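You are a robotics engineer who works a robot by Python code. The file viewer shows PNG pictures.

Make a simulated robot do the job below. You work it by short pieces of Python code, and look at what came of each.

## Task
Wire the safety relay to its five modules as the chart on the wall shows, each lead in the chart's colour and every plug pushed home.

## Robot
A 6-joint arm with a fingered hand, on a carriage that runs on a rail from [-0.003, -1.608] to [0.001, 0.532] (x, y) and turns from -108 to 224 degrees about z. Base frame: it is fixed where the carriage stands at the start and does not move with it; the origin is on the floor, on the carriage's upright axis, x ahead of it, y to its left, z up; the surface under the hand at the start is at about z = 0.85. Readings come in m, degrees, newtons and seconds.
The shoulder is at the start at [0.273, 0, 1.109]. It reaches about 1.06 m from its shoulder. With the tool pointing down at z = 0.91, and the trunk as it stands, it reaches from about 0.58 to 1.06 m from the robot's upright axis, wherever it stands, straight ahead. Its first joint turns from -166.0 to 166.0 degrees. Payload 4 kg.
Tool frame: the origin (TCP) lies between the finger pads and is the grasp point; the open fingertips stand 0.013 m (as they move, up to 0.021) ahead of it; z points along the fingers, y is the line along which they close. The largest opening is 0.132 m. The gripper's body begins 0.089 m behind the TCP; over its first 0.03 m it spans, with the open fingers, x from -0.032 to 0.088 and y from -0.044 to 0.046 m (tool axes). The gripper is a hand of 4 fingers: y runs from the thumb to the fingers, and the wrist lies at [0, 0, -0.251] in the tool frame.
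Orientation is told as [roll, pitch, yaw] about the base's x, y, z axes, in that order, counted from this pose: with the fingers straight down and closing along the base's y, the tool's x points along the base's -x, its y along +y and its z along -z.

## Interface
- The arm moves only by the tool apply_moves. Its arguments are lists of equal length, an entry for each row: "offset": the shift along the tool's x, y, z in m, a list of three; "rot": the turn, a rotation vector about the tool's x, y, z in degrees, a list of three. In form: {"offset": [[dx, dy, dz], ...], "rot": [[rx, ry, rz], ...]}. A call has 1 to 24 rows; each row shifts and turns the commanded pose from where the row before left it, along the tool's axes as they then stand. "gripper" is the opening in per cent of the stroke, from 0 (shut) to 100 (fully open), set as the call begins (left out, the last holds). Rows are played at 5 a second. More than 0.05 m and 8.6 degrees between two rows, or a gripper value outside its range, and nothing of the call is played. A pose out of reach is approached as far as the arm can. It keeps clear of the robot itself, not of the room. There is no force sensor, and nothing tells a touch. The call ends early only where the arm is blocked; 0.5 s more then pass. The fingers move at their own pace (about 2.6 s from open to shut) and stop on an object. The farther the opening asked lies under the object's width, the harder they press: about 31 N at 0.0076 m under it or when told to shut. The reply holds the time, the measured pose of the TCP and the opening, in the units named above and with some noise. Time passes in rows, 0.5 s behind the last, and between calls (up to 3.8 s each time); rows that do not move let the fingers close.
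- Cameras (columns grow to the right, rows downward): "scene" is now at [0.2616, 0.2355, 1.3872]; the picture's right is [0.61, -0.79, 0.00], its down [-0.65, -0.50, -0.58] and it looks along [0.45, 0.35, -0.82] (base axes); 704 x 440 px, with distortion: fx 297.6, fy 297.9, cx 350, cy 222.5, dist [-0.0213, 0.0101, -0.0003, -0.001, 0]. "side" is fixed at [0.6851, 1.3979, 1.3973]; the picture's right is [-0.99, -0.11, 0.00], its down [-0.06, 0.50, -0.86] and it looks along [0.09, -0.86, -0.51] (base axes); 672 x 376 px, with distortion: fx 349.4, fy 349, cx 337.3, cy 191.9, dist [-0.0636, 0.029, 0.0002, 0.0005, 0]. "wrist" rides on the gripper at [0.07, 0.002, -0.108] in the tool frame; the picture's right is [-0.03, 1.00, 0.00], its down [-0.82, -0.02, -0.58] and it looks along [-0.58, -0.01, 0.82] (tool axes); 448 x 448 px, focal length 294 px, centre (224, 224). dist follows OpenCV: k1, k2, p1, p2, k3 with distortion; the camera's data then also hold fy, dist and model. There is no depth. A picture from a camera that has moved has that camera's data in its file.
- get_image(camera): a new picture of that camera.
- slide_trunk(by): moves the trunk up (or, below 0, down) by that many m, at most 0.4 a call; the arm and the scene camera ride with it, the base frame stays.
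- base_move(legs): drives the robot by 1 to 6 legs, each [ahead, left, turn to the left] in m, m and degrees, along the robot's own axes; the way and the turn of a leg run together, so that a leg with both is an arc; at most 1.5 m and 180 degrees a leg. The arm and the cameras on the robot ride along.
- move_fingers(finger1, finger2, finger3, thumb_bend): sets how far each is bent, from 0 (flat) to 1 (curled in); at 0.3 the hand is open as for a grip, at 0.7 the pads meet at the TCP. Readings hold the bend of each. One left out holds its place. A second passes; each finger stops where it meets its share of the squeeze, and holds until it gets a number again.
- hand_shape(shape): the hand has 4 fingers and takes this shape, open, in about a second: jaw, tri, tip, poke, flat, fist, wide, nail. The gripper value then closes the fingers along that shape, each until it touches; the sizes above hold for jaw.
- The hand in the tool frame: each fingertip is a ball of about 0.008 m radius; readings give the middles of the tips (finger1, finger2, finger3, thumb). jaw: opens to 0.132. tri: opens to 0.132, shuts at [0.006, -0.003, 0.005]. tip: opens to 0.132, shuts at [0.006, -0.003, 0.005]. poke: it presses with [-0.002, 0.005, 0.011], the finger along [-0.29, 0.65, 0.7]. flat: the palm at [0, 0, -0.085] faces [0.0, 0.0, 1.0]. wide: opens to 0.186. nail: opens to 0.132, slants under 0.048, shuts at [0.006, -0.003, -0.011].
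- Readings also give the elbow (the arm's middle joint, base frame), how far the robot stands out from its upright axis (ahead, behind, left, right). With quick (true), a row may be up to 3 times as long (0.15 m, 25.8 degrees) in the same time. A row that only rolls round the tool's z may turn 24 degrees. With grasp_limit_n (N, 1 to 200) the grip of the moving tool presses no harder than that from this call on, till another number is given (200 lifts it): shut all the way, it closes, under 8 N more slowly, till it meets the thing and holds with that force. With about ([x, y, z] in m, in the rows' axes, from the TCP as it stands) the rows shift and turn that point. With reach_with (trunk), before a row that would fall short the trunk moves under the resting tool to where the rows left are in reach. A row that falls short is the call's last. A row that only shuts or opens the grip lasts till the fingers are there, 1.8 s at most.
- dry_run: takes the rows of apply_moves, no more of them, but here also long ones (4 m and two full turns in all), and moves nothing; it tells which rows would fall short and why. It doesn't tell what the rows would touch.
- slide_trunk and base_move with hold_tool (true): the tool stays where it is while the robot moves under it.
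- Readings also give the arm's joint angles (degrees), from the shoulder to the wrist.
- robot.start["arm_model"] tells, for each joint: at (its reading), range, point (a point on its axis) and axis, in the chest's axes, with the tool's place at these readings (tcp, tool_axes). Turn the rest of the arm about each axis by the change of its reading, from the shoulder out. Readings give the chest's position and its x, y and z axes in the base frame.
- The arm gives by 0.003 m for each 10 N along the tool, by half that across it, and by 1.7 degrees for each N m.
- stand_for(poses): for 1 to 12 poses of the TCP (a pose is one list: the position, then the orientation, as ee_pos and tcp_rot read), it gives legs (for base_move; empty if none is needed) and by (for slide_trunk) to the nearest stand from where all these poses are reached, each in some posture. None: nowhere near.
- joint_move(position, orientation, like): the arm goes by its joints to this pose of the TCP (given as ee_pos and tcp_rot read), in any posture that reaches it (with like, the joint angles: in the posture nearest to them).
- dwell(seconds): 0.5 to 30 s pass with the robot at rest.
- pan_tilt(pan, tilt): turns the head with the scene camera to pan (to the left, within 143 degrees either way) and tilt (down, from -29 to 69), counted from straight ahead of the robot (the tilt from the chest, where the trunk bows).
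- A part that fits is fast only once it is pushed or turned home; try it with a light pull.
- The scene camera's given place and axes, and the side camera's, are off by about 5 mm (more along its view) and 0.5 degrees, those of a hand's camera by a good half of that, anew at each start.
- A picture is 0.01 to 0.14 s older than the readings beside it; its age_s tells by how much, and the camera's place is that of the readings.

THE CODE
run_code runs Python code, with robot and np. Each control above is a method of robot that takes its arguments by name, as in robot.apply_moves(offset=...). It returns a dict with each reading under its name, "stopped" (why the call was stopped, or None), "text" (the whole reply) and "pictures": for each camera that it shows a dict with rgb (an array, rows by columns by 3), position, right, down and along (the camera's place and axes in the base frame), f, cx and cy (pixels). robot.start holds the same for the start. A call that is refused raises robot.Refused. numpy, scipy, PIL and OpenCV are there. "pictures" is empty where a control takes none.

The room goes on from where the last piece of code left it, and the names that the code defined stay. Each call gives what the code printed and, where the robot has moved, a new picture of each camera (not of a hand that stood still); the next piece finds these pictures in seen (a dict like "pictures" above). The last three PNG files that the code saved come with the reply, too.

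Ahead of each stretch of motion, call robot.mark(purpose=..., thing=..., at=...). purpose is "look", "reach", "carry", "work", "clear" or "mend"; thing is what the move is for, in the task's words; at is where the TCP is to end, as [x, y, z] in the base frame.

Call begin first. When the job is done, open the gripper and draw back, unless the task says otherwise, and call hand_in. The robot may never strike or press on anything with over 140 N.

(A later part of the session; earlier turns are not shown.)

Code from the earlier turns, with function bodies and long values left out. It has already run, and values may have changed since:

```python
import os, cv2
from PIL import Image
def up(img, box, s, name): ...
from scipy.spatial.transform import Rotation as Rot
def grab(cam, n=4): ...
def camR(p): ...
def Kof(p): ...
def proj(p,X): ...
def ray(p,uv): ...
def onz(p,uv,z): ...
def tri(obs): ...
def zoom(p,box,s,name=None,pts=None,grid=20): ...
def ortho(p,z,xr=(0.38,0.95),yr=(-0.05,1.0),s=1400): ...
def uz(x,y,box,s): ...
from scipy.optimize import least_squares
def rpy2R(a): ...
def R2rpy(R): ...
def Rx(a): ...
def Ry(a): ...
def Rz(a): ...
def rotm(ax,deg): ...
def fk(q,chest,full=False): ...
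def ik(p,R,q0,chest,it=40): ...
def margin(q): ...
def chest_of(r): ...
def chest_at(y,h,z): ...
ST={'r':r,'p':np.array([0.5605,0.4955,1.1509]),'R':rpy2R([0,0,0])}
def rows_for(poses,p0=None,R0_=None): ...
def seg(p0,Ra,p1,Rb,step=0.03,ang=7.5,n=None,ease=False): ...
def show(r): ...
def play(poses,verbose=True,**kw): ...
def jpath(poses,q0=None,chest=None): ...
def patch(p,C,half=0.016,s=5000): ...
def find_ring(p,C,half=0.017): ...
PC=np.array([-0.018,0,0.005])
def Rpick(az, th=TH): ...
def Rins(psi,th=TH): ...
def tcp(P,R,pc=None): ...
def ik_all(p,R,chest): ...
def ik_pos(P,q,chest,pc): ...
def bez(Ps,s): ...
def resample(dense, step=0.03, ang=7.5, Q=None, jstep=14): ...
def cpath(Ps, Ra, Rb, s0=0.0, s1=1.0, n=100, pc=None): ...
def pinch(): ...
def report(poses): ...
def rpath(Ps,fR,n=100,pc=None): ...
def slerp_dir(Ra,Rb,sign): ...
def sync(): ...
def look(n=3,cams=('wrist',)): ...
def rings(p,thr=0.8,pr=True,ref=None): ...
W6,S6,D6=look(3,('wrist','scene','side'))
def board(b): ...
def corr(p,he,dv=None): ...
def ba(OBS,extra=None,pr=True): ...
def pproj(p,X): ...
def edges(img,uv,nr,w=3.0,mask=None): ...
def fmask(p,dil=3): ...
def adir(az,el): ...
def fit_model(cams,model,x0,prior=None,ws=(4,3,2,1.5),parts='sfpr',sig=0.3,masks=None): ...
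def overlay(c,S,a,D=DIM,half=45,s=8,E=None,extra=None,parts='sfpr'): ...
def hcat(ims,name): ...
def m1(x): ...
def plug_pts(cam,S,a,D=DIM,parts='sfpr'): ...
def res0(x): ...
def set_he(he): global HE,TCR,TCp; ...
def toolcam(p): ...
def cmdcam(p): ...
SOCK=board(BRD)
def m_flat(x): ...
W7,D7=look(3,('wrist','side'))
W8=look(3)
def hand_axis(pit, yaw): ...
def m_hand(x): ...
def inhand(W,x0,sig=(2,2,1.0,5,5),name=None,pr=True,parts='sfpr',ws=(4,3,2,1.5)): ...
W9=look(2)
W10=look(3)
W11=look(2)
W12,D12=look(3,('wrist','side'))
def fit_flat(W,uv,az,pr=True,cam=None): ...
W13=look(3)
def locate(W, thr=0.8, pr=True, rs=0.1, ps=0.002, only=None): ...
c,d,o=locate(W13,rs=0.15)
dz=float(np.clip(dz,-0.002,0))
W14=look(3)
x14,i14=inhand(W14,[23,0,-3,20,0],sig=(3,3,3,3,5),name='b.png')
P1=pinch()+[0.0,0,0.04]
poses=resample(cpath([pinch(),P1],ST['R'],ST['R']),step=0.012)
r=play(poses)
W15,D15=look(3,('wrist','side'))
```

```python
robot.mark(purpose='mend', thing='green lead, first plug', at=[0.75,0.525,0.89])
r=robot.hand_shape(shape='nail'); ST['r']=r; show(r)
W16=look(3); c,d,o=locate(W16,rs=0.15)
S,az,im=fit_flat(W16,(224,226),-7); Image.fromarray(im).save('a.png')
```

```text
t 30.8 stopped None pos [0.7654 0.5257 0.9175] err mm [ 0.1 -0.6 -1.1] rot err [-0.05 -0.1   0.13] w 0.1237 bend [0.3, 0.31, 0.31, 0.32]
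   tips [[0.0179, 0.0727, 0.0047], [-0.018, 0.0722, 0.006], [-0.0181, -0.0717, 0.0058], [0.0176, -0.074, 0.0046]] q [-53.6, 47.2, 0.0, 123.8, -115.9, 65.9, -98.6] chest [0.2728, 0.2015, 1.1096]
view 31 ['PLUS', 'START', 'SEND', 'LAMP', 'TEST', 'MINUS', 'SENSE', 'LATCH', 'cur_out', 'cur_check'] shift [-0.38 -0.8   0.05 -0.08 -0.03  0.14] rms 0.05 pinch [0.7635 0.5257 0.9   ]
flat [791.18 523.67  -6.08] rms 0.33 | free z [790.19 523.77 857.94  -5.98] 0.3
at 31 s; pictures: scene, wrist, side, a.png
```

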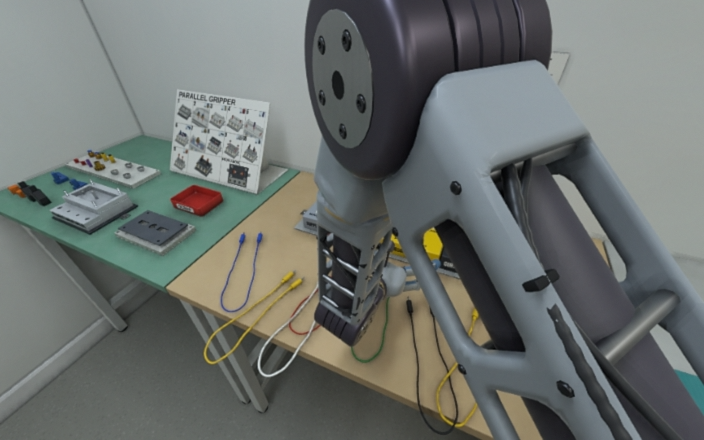

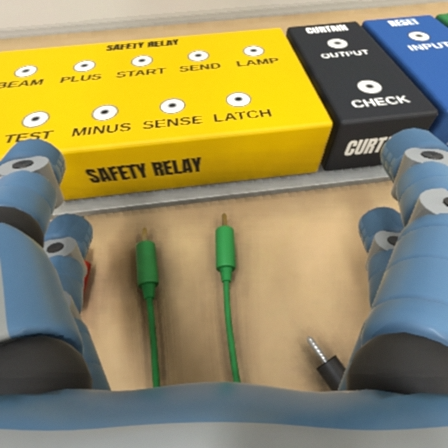

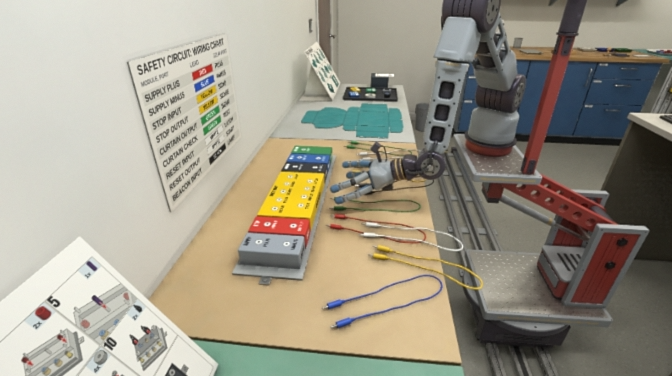

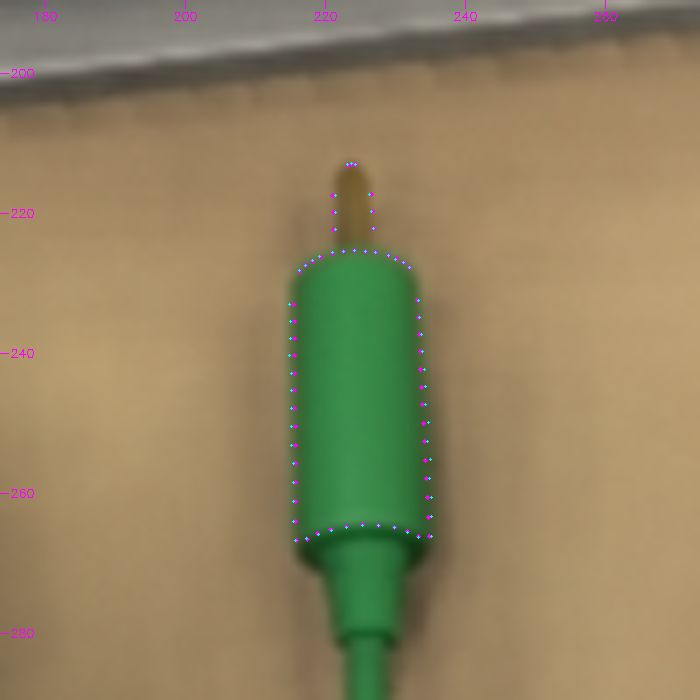

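```python
PC=np.array([-0.018,0,-0.008])
def Rdown(az):
    x=-adir(az,0); z=np.array([0,0,-1.]); return np.c_[x,np.cross(z,x),z]
def Rhor(yaw,tilt=0): # fingers point to azimuth yaw, camera on top, tilted down by tilt
    return Rpick(yaw,90-tilt)
Pg=S-0.019*adir(az,0); Ppre=np.r_[Pg[:2],0.888]
f=slerp_dir(ST['R'],Rdown(az),-1)
dense=rpath([pinch(),[0.755,0.525,0.95],[0.765,0.525,0.95],Ppre],lambda s:f(min(1,s/0.9)))
poses=resample(dense,ang=8.3); Q=report(poses)
HANDPTS=np.array([[x,y,z] for x in (-0.028,0.028) for y,z in ((0.082,0.01),(-0.082,0.01),(0.058,-0.035),(-0.058,-0.035),(0,0.013))]+[[x,y,z] for x in (-0.035,0.035) for y in (-0.046,0.046) for z in (-0.089,-0.13)]+[[-0.054,y,z] for y in (-0.015,0.015) for z in (-0.109,-0.135)]+[[0.09,y,z] for y in (-0.015,0.015) for z in (-0.09,-0.125)])
H=np.array([p+HANDPTS@R.T for p,R in poses]); print('hand z min',H[:,:,2].min(1).round(3),'x max',H[:,:,0].max())
robot.mark(purpose='reach', thing='green lead, first plug', at=poses[-1][0].tolist())
r=play(poses,gripper=17)
W17,D17,S17=look(3,('wrist','side','scene')); c,d,o=locate(W17,rs=0.15)
zoom(W17,(100,120,350,400),4,'a.png')
zoom(D17,(300,130,400,220),10,'b.png')
```

```text
24 rows; max ik err 1e-05 min margin 24.5 min|j6| 39.1 max dq [2. 1. 0. 3. 7. 4. 3.] q end [-34.  42.   0.  99.  -0.  39. -50.]
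  wrist x 0.533 0.754 z min 1.007 j1 min -55.0
hand z min [0.888 0.887 0.885 0.883 0.881 0.879 0.877 0.876 0.875 0.874 0.873 0.873 0.874 0.874 0.876 0.877 0.879 0.88  0.882 0.884 0.885 0.886 0.877 0.867] x max 0.8378571650470181
t 36.1 stopped None pos [0.754  0.5266 0.8798] err mm [-0.4 -1.  -0.2] rot err [ 0.21  0.08 -0.42] w 0.0227 bend [0.69, 0.69, 0.69, 0.53]
   tips [[0.0185, 0.019, -0.0117], [-0.0177, 0.0191, -0.0107], [-0.0175, -0.0196, -0.0105], [0.0176, -0.0191, -0.0115]] q [-33.7, 41.9, 0.0, 99.1, 0.3, 39.0, -49.8] chest [0.2728, 0.2015, 1.1096]
view 32 ['SENSE'] shift [ 0.38 -1.81  0.58  0.   -0.01 -0.02] rms 0.0 pinch [0.7727 0.5239 0.8886]
at 36 s; pictures: scene, wrist, side, a.png, b.png
```

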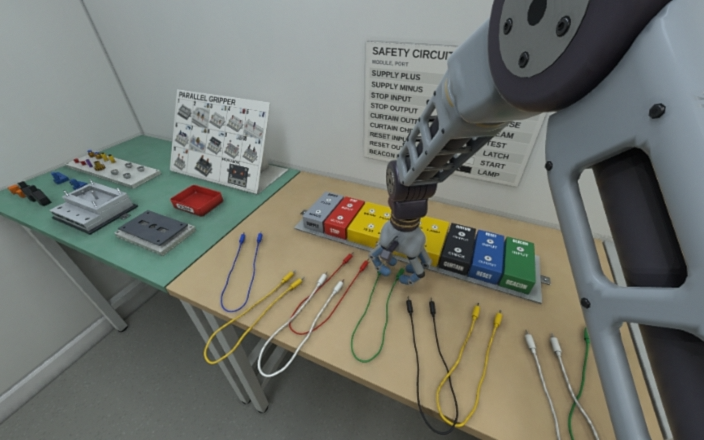

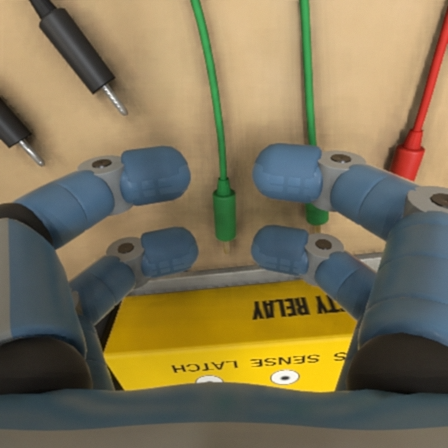

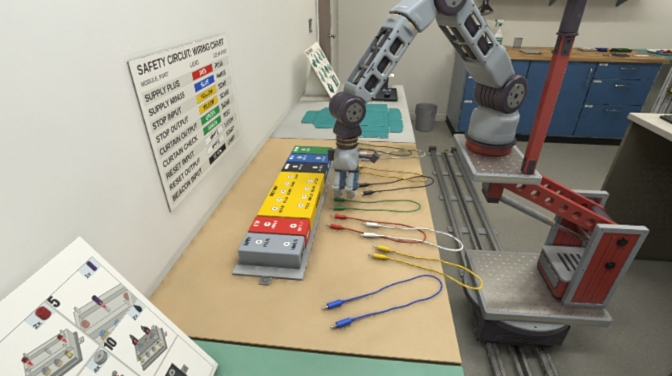

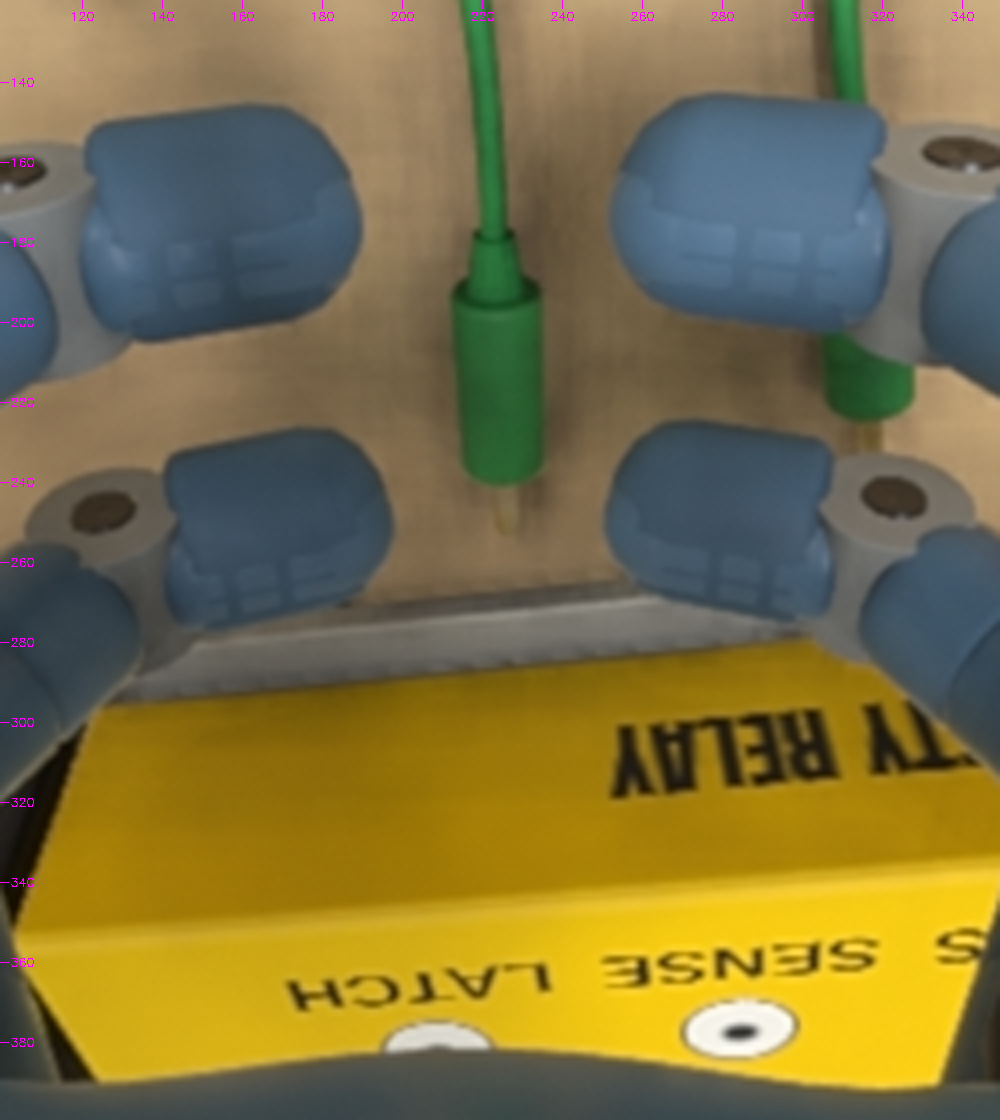

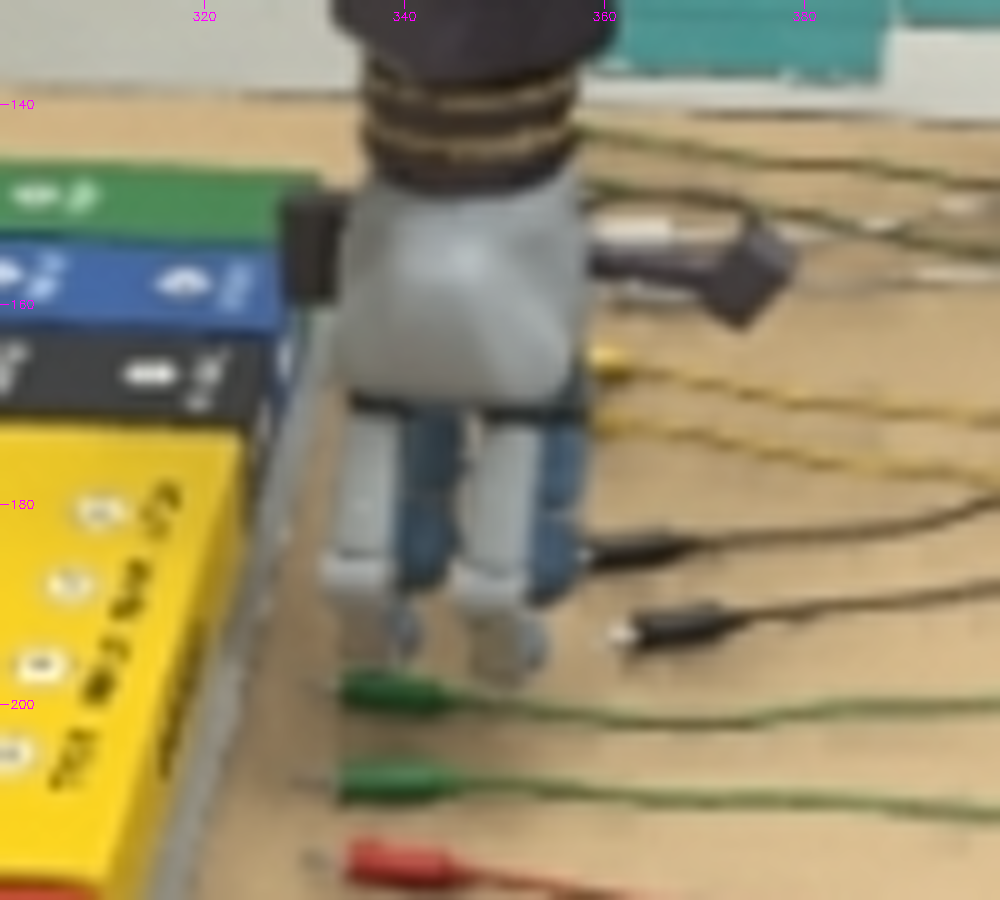

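```python
ct=toolcam(W17)
def onplane(c,uv,k,v):
    d=ray(c,uv); t=(v-c['position'][k])/d[:,k]; return c['position']+d*t[:,None]
for xx,uv in ((0.0275,[(101,163),(340,158)]),(-0.0085,[(125.3,247.3),(323,243.7)])):
    print(onplane(ct,uv,0,xx)*1e3)
print('middle joints',onplane(ct,[(441,203)],0,0.029)*1e3)
ct6=toolcam(W6)
print('jaw .63 distal',onplane(ct6,[(141,236.5),(306.3,233.3)],0,-0.0085)*1e3,'middle',onplane(ct6,[(86.5,293),(360,288)],0,-0.0075)*1e3)
S1_,az1,im1=fit_flat(W17,(225,236),-6)
tipsT=np.array(W17['st']['fingertips'])
ys=np.arange(-0.06,0.06,0.0001); zs=np.arange(-0.05,0.01,0.0001)
def slicex(c,xx):
    Y,Z=np.meshgrid(ys,zs); uv=pproj(c,np.c_[np.full(Y.size,xx),Y.ravel(),Z.ravel()]).astype(np.float32)
    im=cv2.remap(c['rgb'],uv[:,0].reshape(Y.shape),uv[:,1].reshape(Y.shape),cv2.INTER_CUBIC)
    for y in np.arange(-0.05,0.06,0.01): cv2.putText(im,'%d'%round(y*1e3),(int((y+0.06)*1e4),12),0,0.4,(255,0,255),1); cv2.line(im,(int((y+0.06)*1e4),0),(int((y+0.06)*1e4),20),(255,0,255),1)
    for z in np.arange(-0.04,0.01,0.01): cv2.putText(im,'%d'%round(z*1e3),(0,int((z+0.05)*1e4)),0,0.4,(255,0,255),1); cv2.line(im,(0,int((z+0.05)*1e4)),(30,int((z+0.05)*1e4)),(255,0,255),1)
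    return im
Image.fromarray(slicex(ct,-0.0085)).save('a.png')
zoom(S17,(360,235,440,300),12,'b.png')
```

```text
[[ 27.5    -38.9551 -19.7704]
 [ 27.5     38.9339 -20.4899]]
[[ -8.5    -38.9245 -19.8405]
 [ -8.5     39.6235 -19.9823]]
middle joints [[ 29.      52.1812 -51.3826]]
jaw .63 distal [[ -8.5    -34.2287 -12.9545]
 [ -8.5     34.6275 -13.0293]] middle [[ -7.5    -44.7751 -44.3147]
 [ -7.5     44.8938 -44.1141]]
flat [790.6  524.18  -5.5 ] rms 0.35 | free z [790.36 524.21 856.65  -5.5 ] 0.35
at 36 s; pictures: a.png, b.png
```

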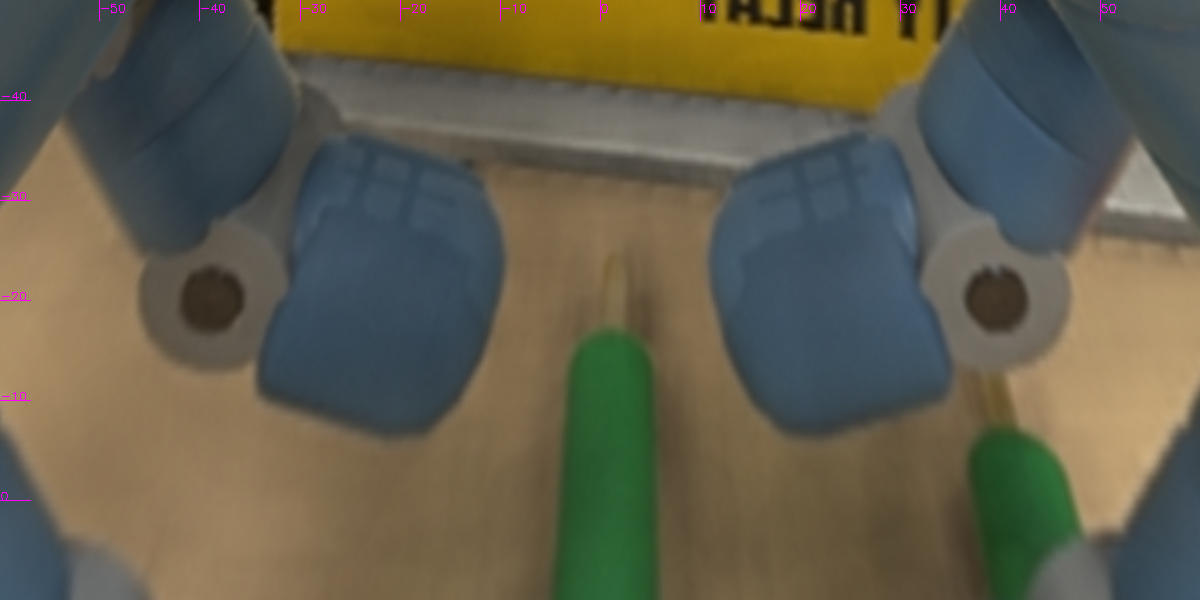

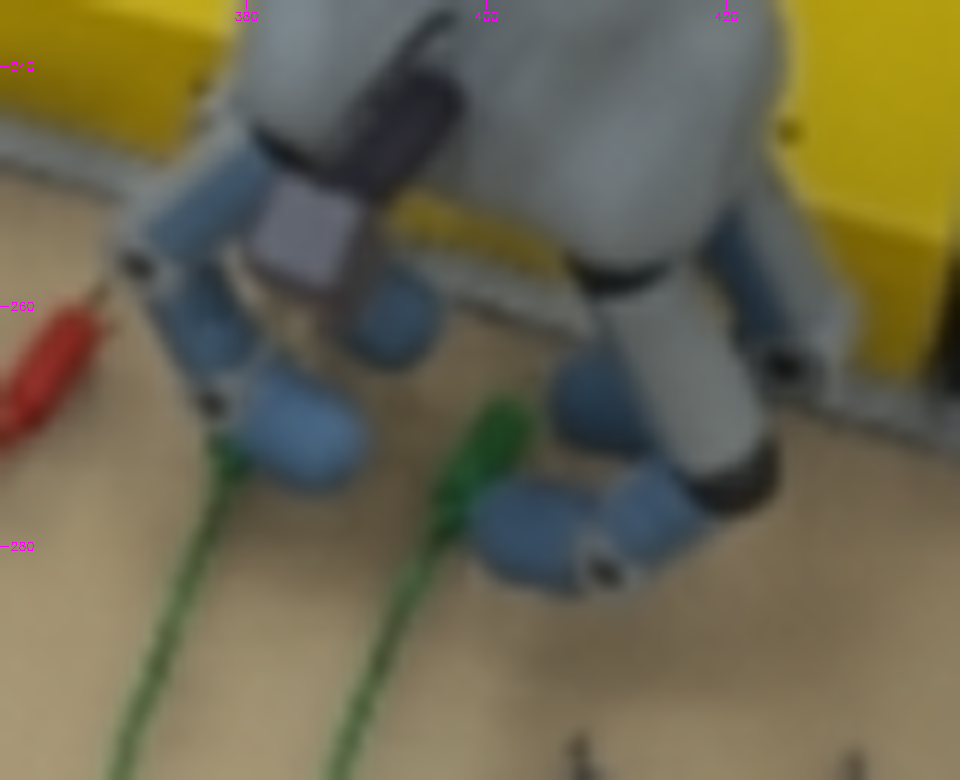

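```python
S,az=S1_,az1; a=adir(az,0); lat=np.array([-a[1],a[0],0])
Pg=S-0.019*a-0.001*lat; Rg=Rdown(az); Pg[2]=0.8485+0.008
poses=resample(cpath([pinch(),np.r_[Pg[:2],0.875],Pg],ST['R'],Rg,0,0.5),step=0.008); report(poses)
robot.mark(purpose='reach', thing='green lead, first plug', at=poses[-1][0].tolist())
r=play(poses,gripper=14)
W18,D18=look(3,('wrist','side'))
x18,i18=inhand(W18,[19,1,-2,-90,0],sig=(3,3,3,0.3,5),name='b.png')
print('plug axis in tool z',m_hand(x18)[0])
Image.fromarray(slicex(toolcam(W18),-0.0085)).save('a.png')
```

```text
6 rows; max ik err 1e-05 min margin 47.8 min|j6| 35.8 max dq [0. 1. 0. 0. 0. 1. 0.] q end [-34.  45.   0.  99.  -0.  36. -50.]
  wrist x 0.754 0.754 z min 1.1 j1 min -34.0
t 37.8 stopped None pos [0.7533 0.526  0.8483] err mm [-0.4 -0.7 -0.2] rot err [ 0.31  0.07 -0.4 ] w 0.018 bend [0.7, 0.7, 0.7, 0.54]
   tips [[0.018, 0.0169, -0.011], [-0.0173, 0.0167, -0.0116], [-0.0184, -0.0167, -0.0115], [0.0184, -0.0168, -0.0108]] q [-33.7, 44.9, 0.0, 99.2, 0.3, 35.8, -50.4] chest [0.2728, 0.2015, 1.1096]
in hand g,y,h,pitch,yaw [ 18.66   0.38   0.22 -90.05  -0.03] sd [0.4  0.04 0.44 0.23 0.17] rms 0.38 tip [-50.66   0.36  -7.81]
plug axis in tool z [-0.0367  0.0004 -0.0078]
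at 38 s; pictures: scene, wrist, side, b.png, a.png
```

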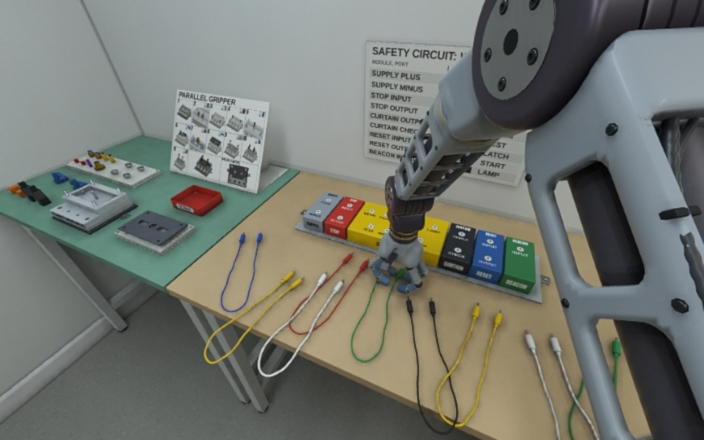

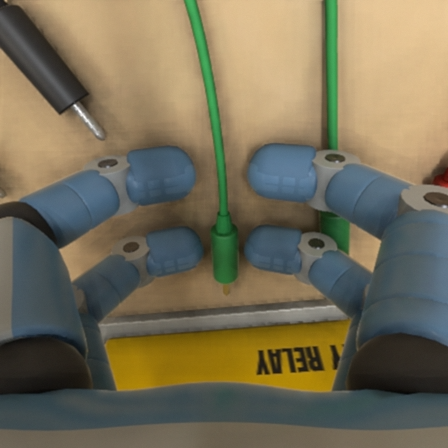

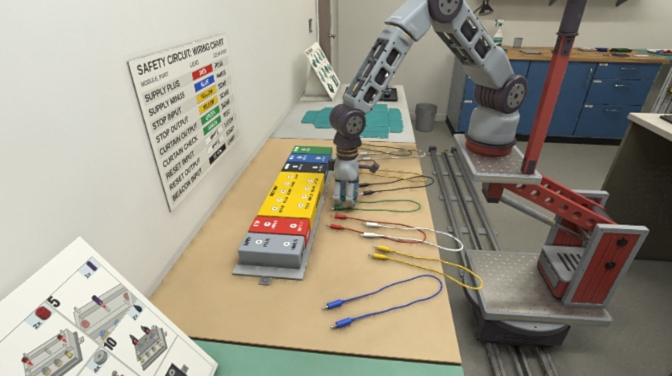

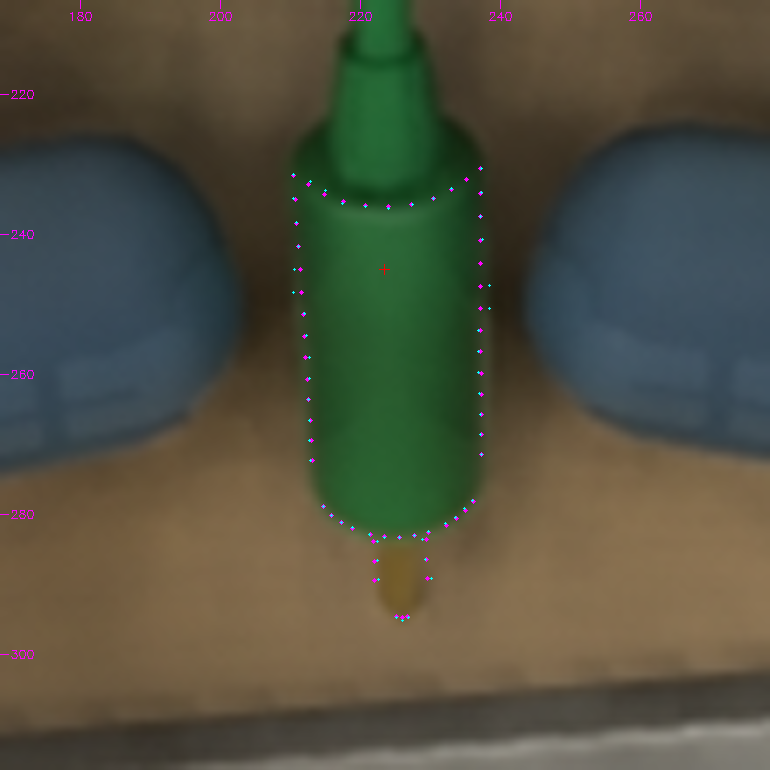

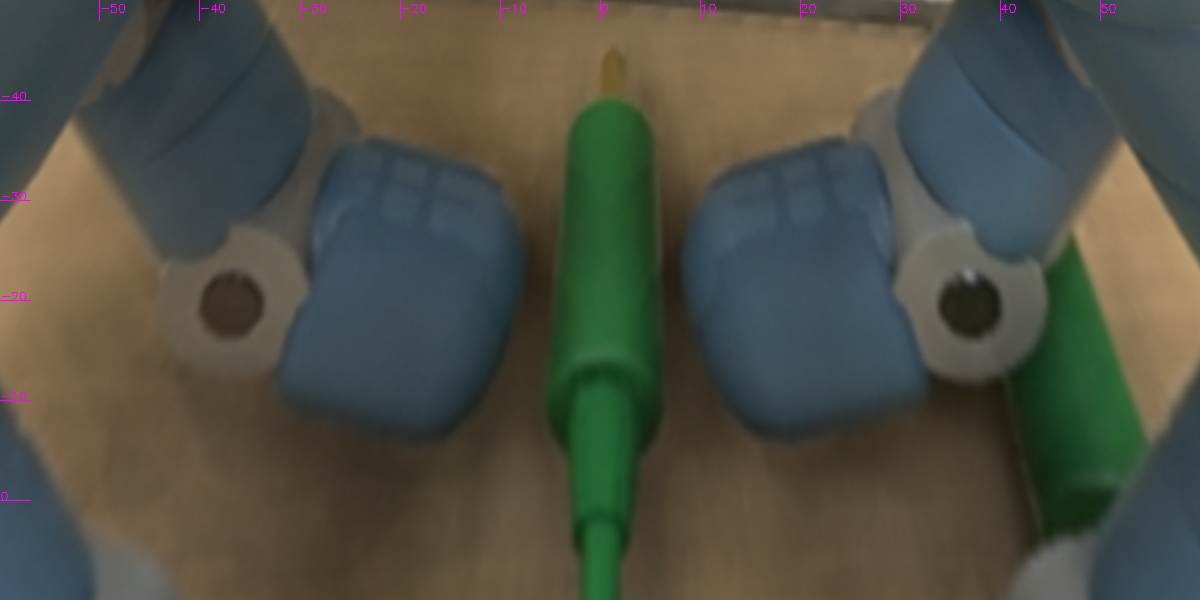

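```python
robot.mark(purpose='reach', thing='green lead, first plug', at=(ST['p']+[0,0,-0.0025]).tolist())
r=play([(ST['p']+[0,0,-0.0025],ST['R'])])
W19=look(2); x19,i19=inhand(W19,x18,sig=(3,3,3,0.3,5))
r=play([(ST['p'],ST['R'])],gripper=0,grasp_limit_n=5)
W20=look(3); x20,i20=inhand(W20,x19,sig=(3,3,3,3,5)); hcat([i19,i20],'a.png')
```

```text
t 38.3 stopped None pos [0.7544 0.5267 0.8485] err mm [ 0.7 -0.   2.5] rot err [ 0.31  0.07 -0.4 ] w 0.0183 bend [0.7, 0.7, 0.7, 0.54]
   tips [[0.018, 0.0169, -0.011], [-0.0173, 0.0167, -0.0116], [-0.0184, -0.0167, -0.0115], [0.0184, -0.0168, -0.0108]] q [-33.7, 45.1, 0.0, 99.2, 0.3, 35.6, -50.4] chest [0.2726, 0.2015, 1.1096]
in hand g,y,h,pitch,yaw [ 18.75   0.33  -1.36 -90.07   0.1 ] sd [0.39 0.04 0.42 0.23 0.18] rms 0.37 tip [-50.75   0.39  -9.4 ]
t 39.0 stopped None pos [0.7546 0.5269 0.8485] err mm [0.9 0.2 2.5] rot err [ 0.3  -0.03 -0.4 ] w 0.0075 bend [0.74, 0.72, 0.72, 0.6]
   tips [[0.018, 0.0086, -0.0104], [-0.0182, 0.0132, -0.0106], [-0.0183, -0.0131, -0.0112], [0.0185, -0.0104, -0.0108]] q [-33.7, 45.1, 0.0, 99.2, 0.3, 35.6, -50.3] chest [0.2727, 0.2015, 1.1096]
in hand g,y,h,pitch,yaw [ 18.9   -0.21  -0.46 -90.3    1.46] sd [0.69 0.07 0.76 0.43 0.18] rms 0.33 tip [-50.88   0.64  -8.63]
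at 39 s; pictures: scene, wrist, side, a.png
```

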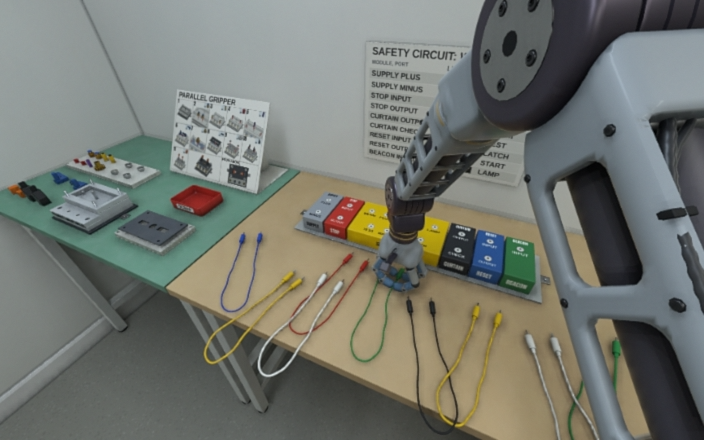

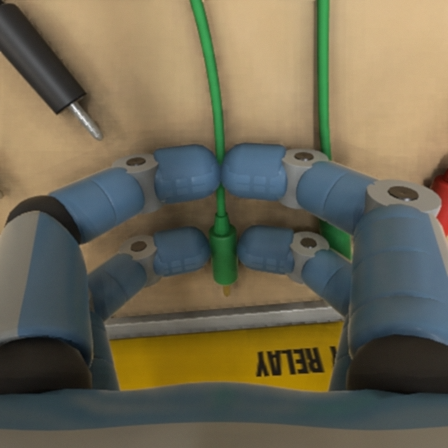

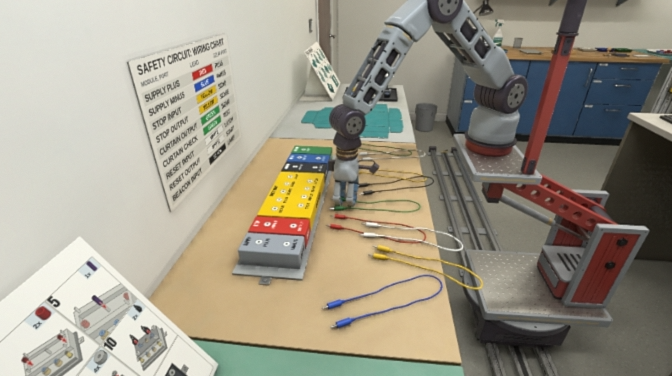

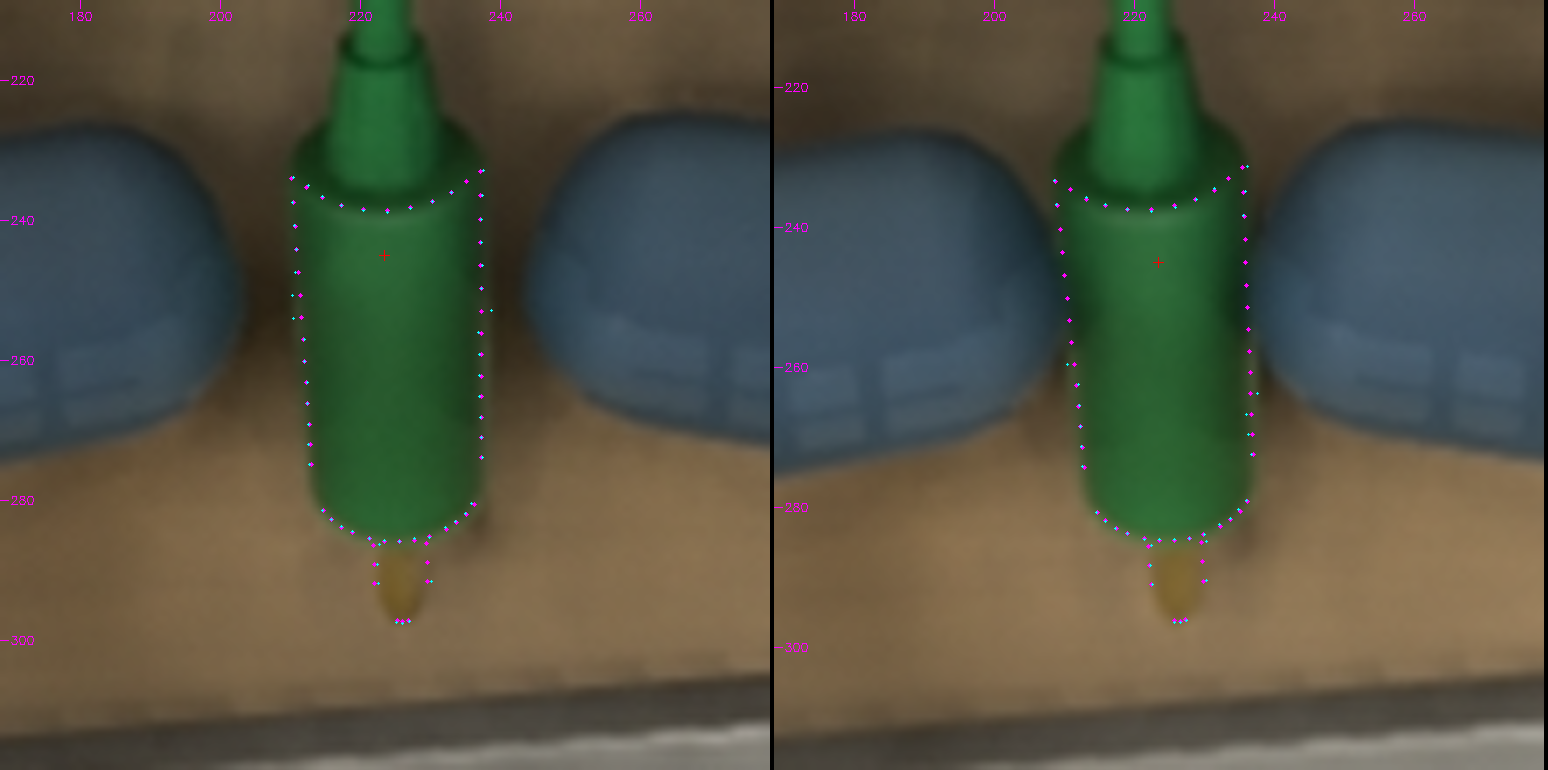

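```python
poses=[(ST['p']+[0,0,0.008*i],ST['R']) for i in range(1,7)]
robot.mark(purpose='carry', thing='green lead, first plug', at=poses[-1][0].tolist())
r=play(poses)
W21,D21=look(3,('wrist','side')); x21,i21=inhand(W21,x20,sig=(3,3,3,6,5),name='b.png')
zoom(D21,(310,130,450,230),9,'a.png')
```

```text
t 41.1 stopped None pos [0.755  0.5249 0.8945] err mm [ 1.3 -1.8  0.5] rot err [ 0.31  0.07 -0.4 ] w 0.0037 bend [0.75, 0.73, 0.73, 0.61]
   tips [[0.0184, 0.0054, -0.0106], [-0.0189, 0.0124, -0.0132], [-0.0184, -0.0118, -0.0123], [0.0184, -0.0083, -0.0107]] q [-33.6, 40.5, 0.0, 99.1, 0.3, 40.4, -50.4] chest [0.2728, 0.2016, 1.1095]
in hand g,y,h,pitch,yaw [ 19.11  -0.    -1.21 -90.39   1.28] sd [0.84 0.1  0.91 0.53 0.27] rms 0.32 tip [-51.1    0.74  -9.44]
at 41 s; pictures: scene, wrist, side, b.png, a.png
```

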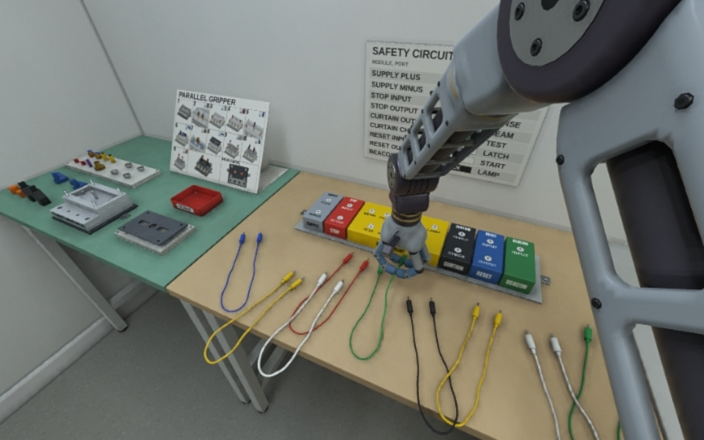

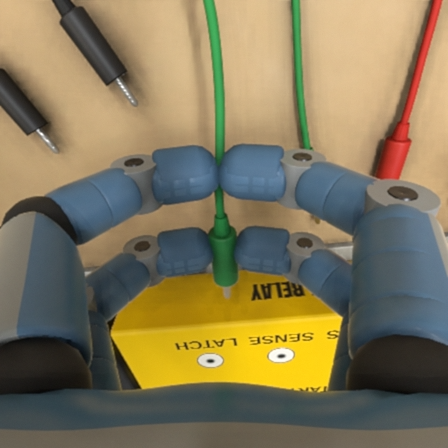

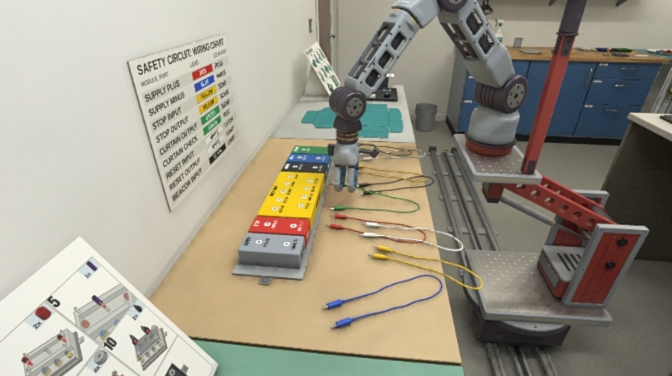

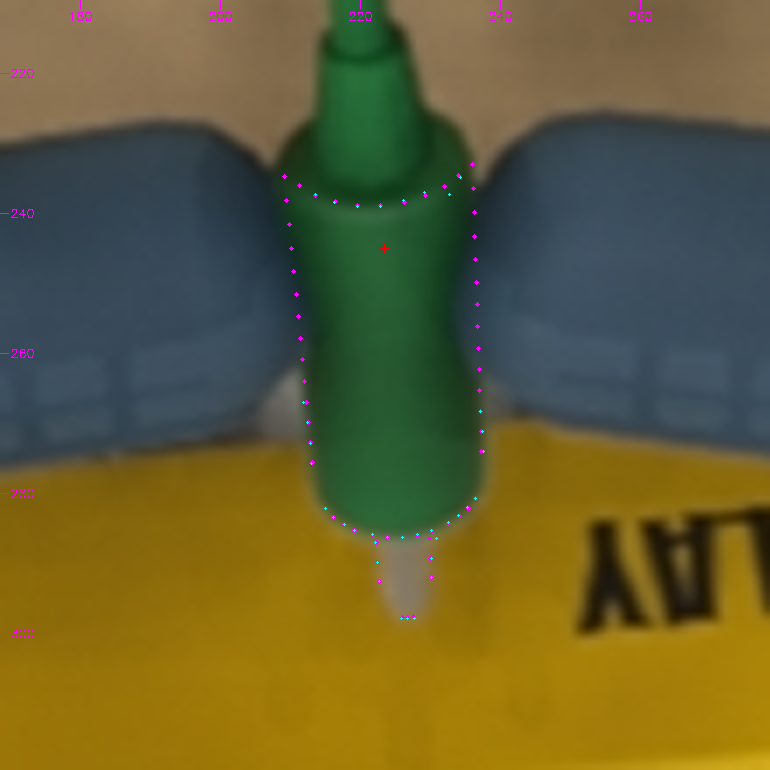

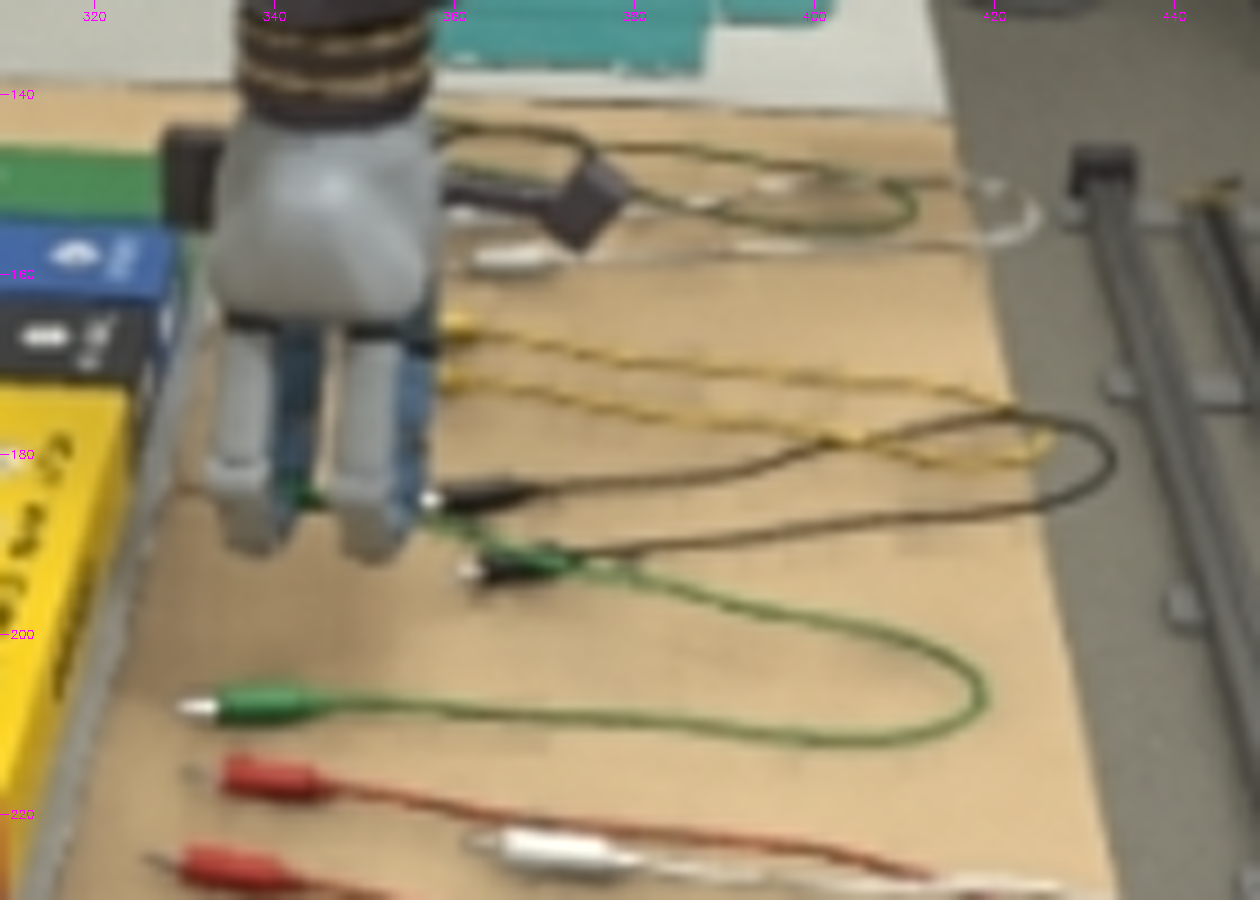

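```python
poses=[(ST['p']+[0,0,0.007*i],ST['R']) for i in range(1,4)]
robot.mark(purpose='carry', thing='green lead, first plug', at=poses[-1][0].tolist())
r=play(poses,grasp_limit_n=16)
W22=look(3); x22,i22=inhand(W22,x21,sig=(3,3,3,6,5),name='b.png')
def jroute(Ps,qb_w,s0=0.,s1=1.,n=100,qa=None,chest=None,pc=None):
    # wrist joints go evenly from now to qb_w, the pinch point follows a Bezier curve
    chest=chest or chest_of(ST['r']); pc=PC if pc is None else pc
    q=ik(ST['p'],ST['R'],np.array(ST['r']['joint angles']),chest)[0] if qa is None else np.array(qa); w0=q[4:].copy(); out=[];Q=[]
    for s in np.linspace(0,1,n+1):
        u=np.clip((s-s0)/(s1-s0),0,1); q=q.copy(); q[4:]=w0+(np.array(qb_w)-w0)*u
        q=ik_pos(bez(Ps,s),q,chest,pc); p,R=fk(q,chest); out.append((p,Rot.from_matrix(R).as_matrix())); Q.append(q)
    return out,np.array(Q)
ch=chest_of(ST['r'])
for yaw in (0,10,20):
    Rb=Rhor(yaw,2); Pb=SOCK['cur_out']+[0,0,0.05]
    print(yaw,[np.round(q).astype(int).tolist() for q in ik_all(tcp(Pb,Rb),Rb,ch)])
```

```text
t 42.1 stopped None pos [0.7538 0.527  0.9145] err mm [ 0.1  0.3 -0.5] rot err [ 0.31  0.07 -0.4 ] w 0.0022 bend [0.76, 0.74, 0.73, 0.86]
   tips [[0.0186, 0.0051, -0.0107], [-0.0175, 0.0111, -0.0116], [-0.0177, -0.0106, -0.0118], [0.0186, -0.0076, -0.0114]] q [-33.7, 38.6, 0.0, 98.8, 0.3, 42.6, -50.3] chest [0.2728, 0.2015, 1.1095]
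in hand g,y,h,pitch,yaw [ 17.85  -0.16  -2.9  -89.46   1.58] sd [0.81 0.11 0.82 0.47 0.33] rms 0.29 tip [-49.86   0.72 -10.6 ]
0 [[-26, 52, 0, 118, -153, 79, -95], [-26, 52, 0, 118, 27, -79, 85]]
10 [[-21, 51, 0, 120, 12, -80, 88], [-21, 51, 0, 120, -168, 80, -92]]
20 [[-16, 51, 0, 121, -4, -80, 91], [-16, 51, 0, 121, 176, 80, -89]]
at 42 s; pictures: scene, wrist, side, b.png
```

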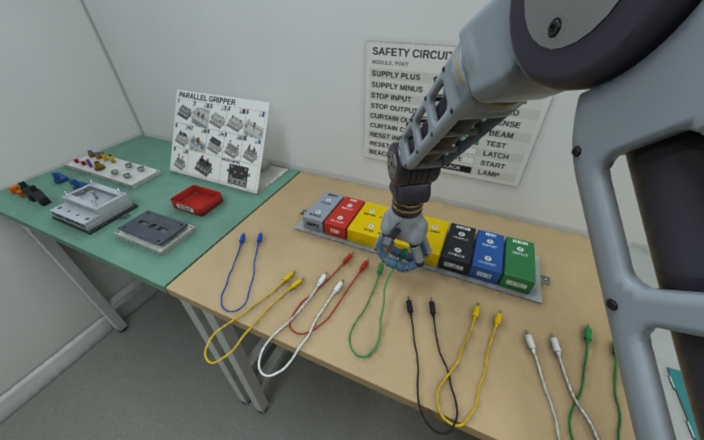

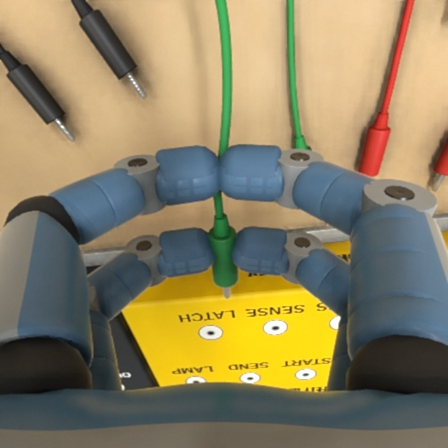

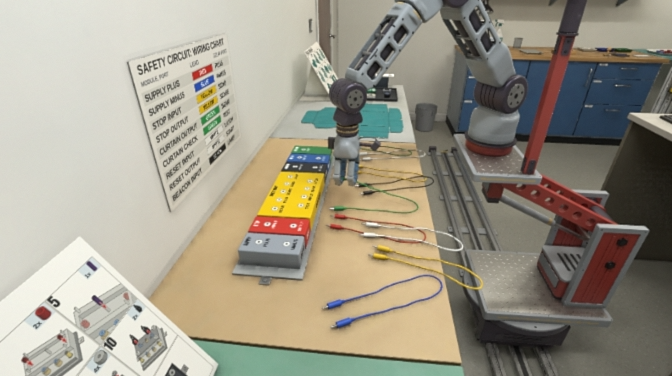

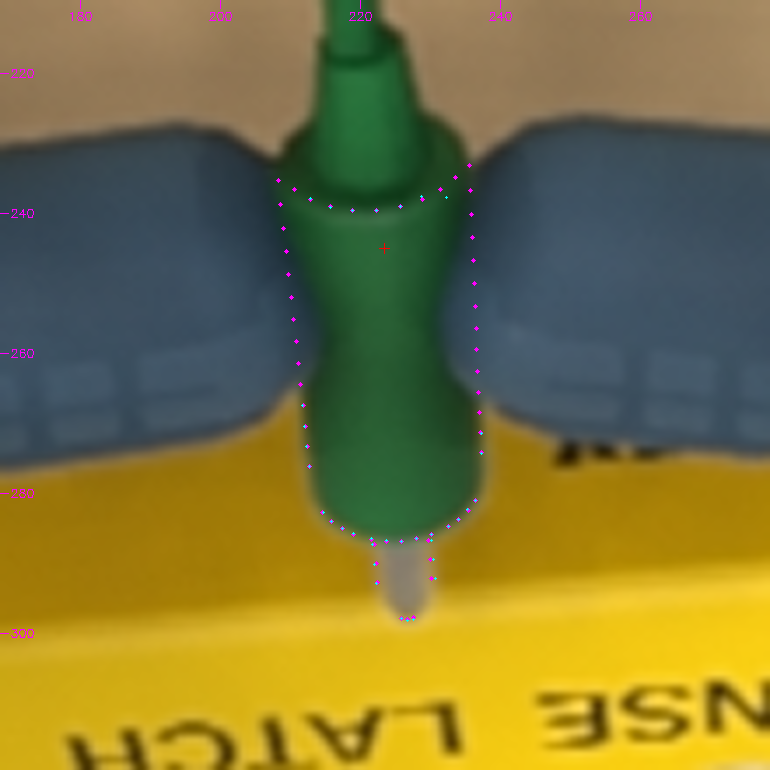

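```python
def fix_ends(dense,pa,Ra,pb,Rb):
    n=len(dense)-1; da=pa-dense[0][0]; db=pb-dense[-1][0]
    ra=Rot.from_matrix(Ra@dense[0][1].T).as_rotvec(); rb=Rot.from_matrix(Rb@dense[-1][1].T).as_rotvec()
    return [(p+da*(1-i/n)+db*i/n,Rot.from_rotvec(ra*(1-i/n)+rb*i/n).as_matrix()@R) for i,(p,R) in enumerate(dense)]
def route(mid,Pb,Rb,kind,s0=0.,s1=0.9):
    # kind: 'neg' = end with wrist pitch < 0, 'pos' = end with wrist pitch > 0
    ch=chest_of(ST['r']); pb=tcp(Pb,Rb)
    sol=[q for q in ik_all(pb,Rb,ch) if (q[5]<0)==(kind=='neg')][0]
    dense,Q=jroute([pinch()]+list(mid)+[Pb],sol[4:],s0,s1)
    dense=fix_ends(dense,ST['p'],ST['R'],pb,Rb)
    return resample(dense,Q=Q,ang=8.3,step=0.035),sol
NAILPTS=np.array([[x,y,z] for x in (-0.028,0.028) for y,z in ((0.047,-0.018),(-0.047,-0.018),(0.06,-0.05),(-0.06,-0.05),(0.02,-0.003),(-0.02,-0.003))]+[[x,y,z] for x in (-0.034,0.034) for y in (-0.046,0.046) for z in (-0.089,-0.13)]+[[-0.054,y,z] for y in (-0.015,0.015) for z in (-0.109,-0.135)]+[[0.09,y,z] for y in (-0.015,0.015) for z in (-0.09,-0.125)]+[[-0.053,0,-0.009]])
def clear(poses):
    H=np.array([p+NAILPTS@R.T for p,R in poses]); top=np.where((H[...,0]>0.82)&(H[...,0]<0.975)&(H[...,1]>0.22)&(H[...,1]<0.85),0.902,0.85)
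    print('  clearance mm',np.round((H[...,2]-top).min(1)*1e3).astype(int),'x max',H[...,0].max().round(3))
def dry(poses):
    off,rot=rows_for(poses[:24]); print(robot.dry_run(offset=off,rot=rot)['text'].split('\n')[0])
Rb=Rhor(15,2); Pb=SOCK['cur_out']+[0,0,0.033+0.018]
poses,sol=route([[0.79,0.52,0.99],[0.92,0.42,1.0]],Pb,Rb,'neg'); Q=report(poses); clear(poses); dry(poses); print(Q.round(0))
```

```text
24 rows; max ik err 1e-05 min margin 22.2 min|j6| 2.6 max dq [1. 3. 0. 3. 0. 6. 7.] q end [-19.  51.   0. 121.   4. -80.  89.]
  wrist x 0.679 0.748 z min 0.98 j1 min -34.0
  clearance mm [70 74 78 82 76 61 65 67 69 69 56 57 58 49 49 49 50 50 46 41 36 32 26 16] x max 0.942
every row is in reach
[[-34.  38.   0. 100.   0.  40. -48.]
 [-34.  36.   0. 103.   0.  35. -41.]
 [-33.  34.   0. 106.   0.  29. -35.]
 [-33.  32.   0. 108.   1.  24. -29.]
 [-32.  31.   0. 111.   1.  19. -23.]
 [-32.  30.   0. 113.   1.  13. -17.]
 [-31.  29.   0. 115.   1.   8. -11.]
 [-30.  29.   0. 117.   1.   3.  -5.]
 [-30.  29.   0. 118.   1.  -3.   1.]
 [-29.  29.   0. 119.   2.  -8.   7.]
 [-28.  29.   0. 121.   2. -13.  14.]
 [-27.  29.   0. 122.   2. -19.  20.]
 [-26.  30.   0. 123.   2. -24.  26.]
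 [-26.  31.   0. 124.   2. -30.  32.]
 [-25.  32.   0. 124.   3. -35.  39.]
 [-24.  34.   0. 125.   3. -41.  45.]
 [-23.  35.   0. 125.   3. -46.  51.]
 [-22.  37.   0. 125.   3. -52.  58.]
 [-22.  39.   0. 125.   3. -58.  65.]
 [-21.  42.   0. 124.   4. -64.  71.]
 [-20.  44.   0. 124.   4. -70.  78.]
 [-20.  47.   0. 123.   4. -76.  85.]
 [-19.  50.   0. 122.   4. -80.  89.]
 [-19.  51.   0. 121.   4. -80.  89.]]
at 42 s; pictures: scene, wrist, side
```

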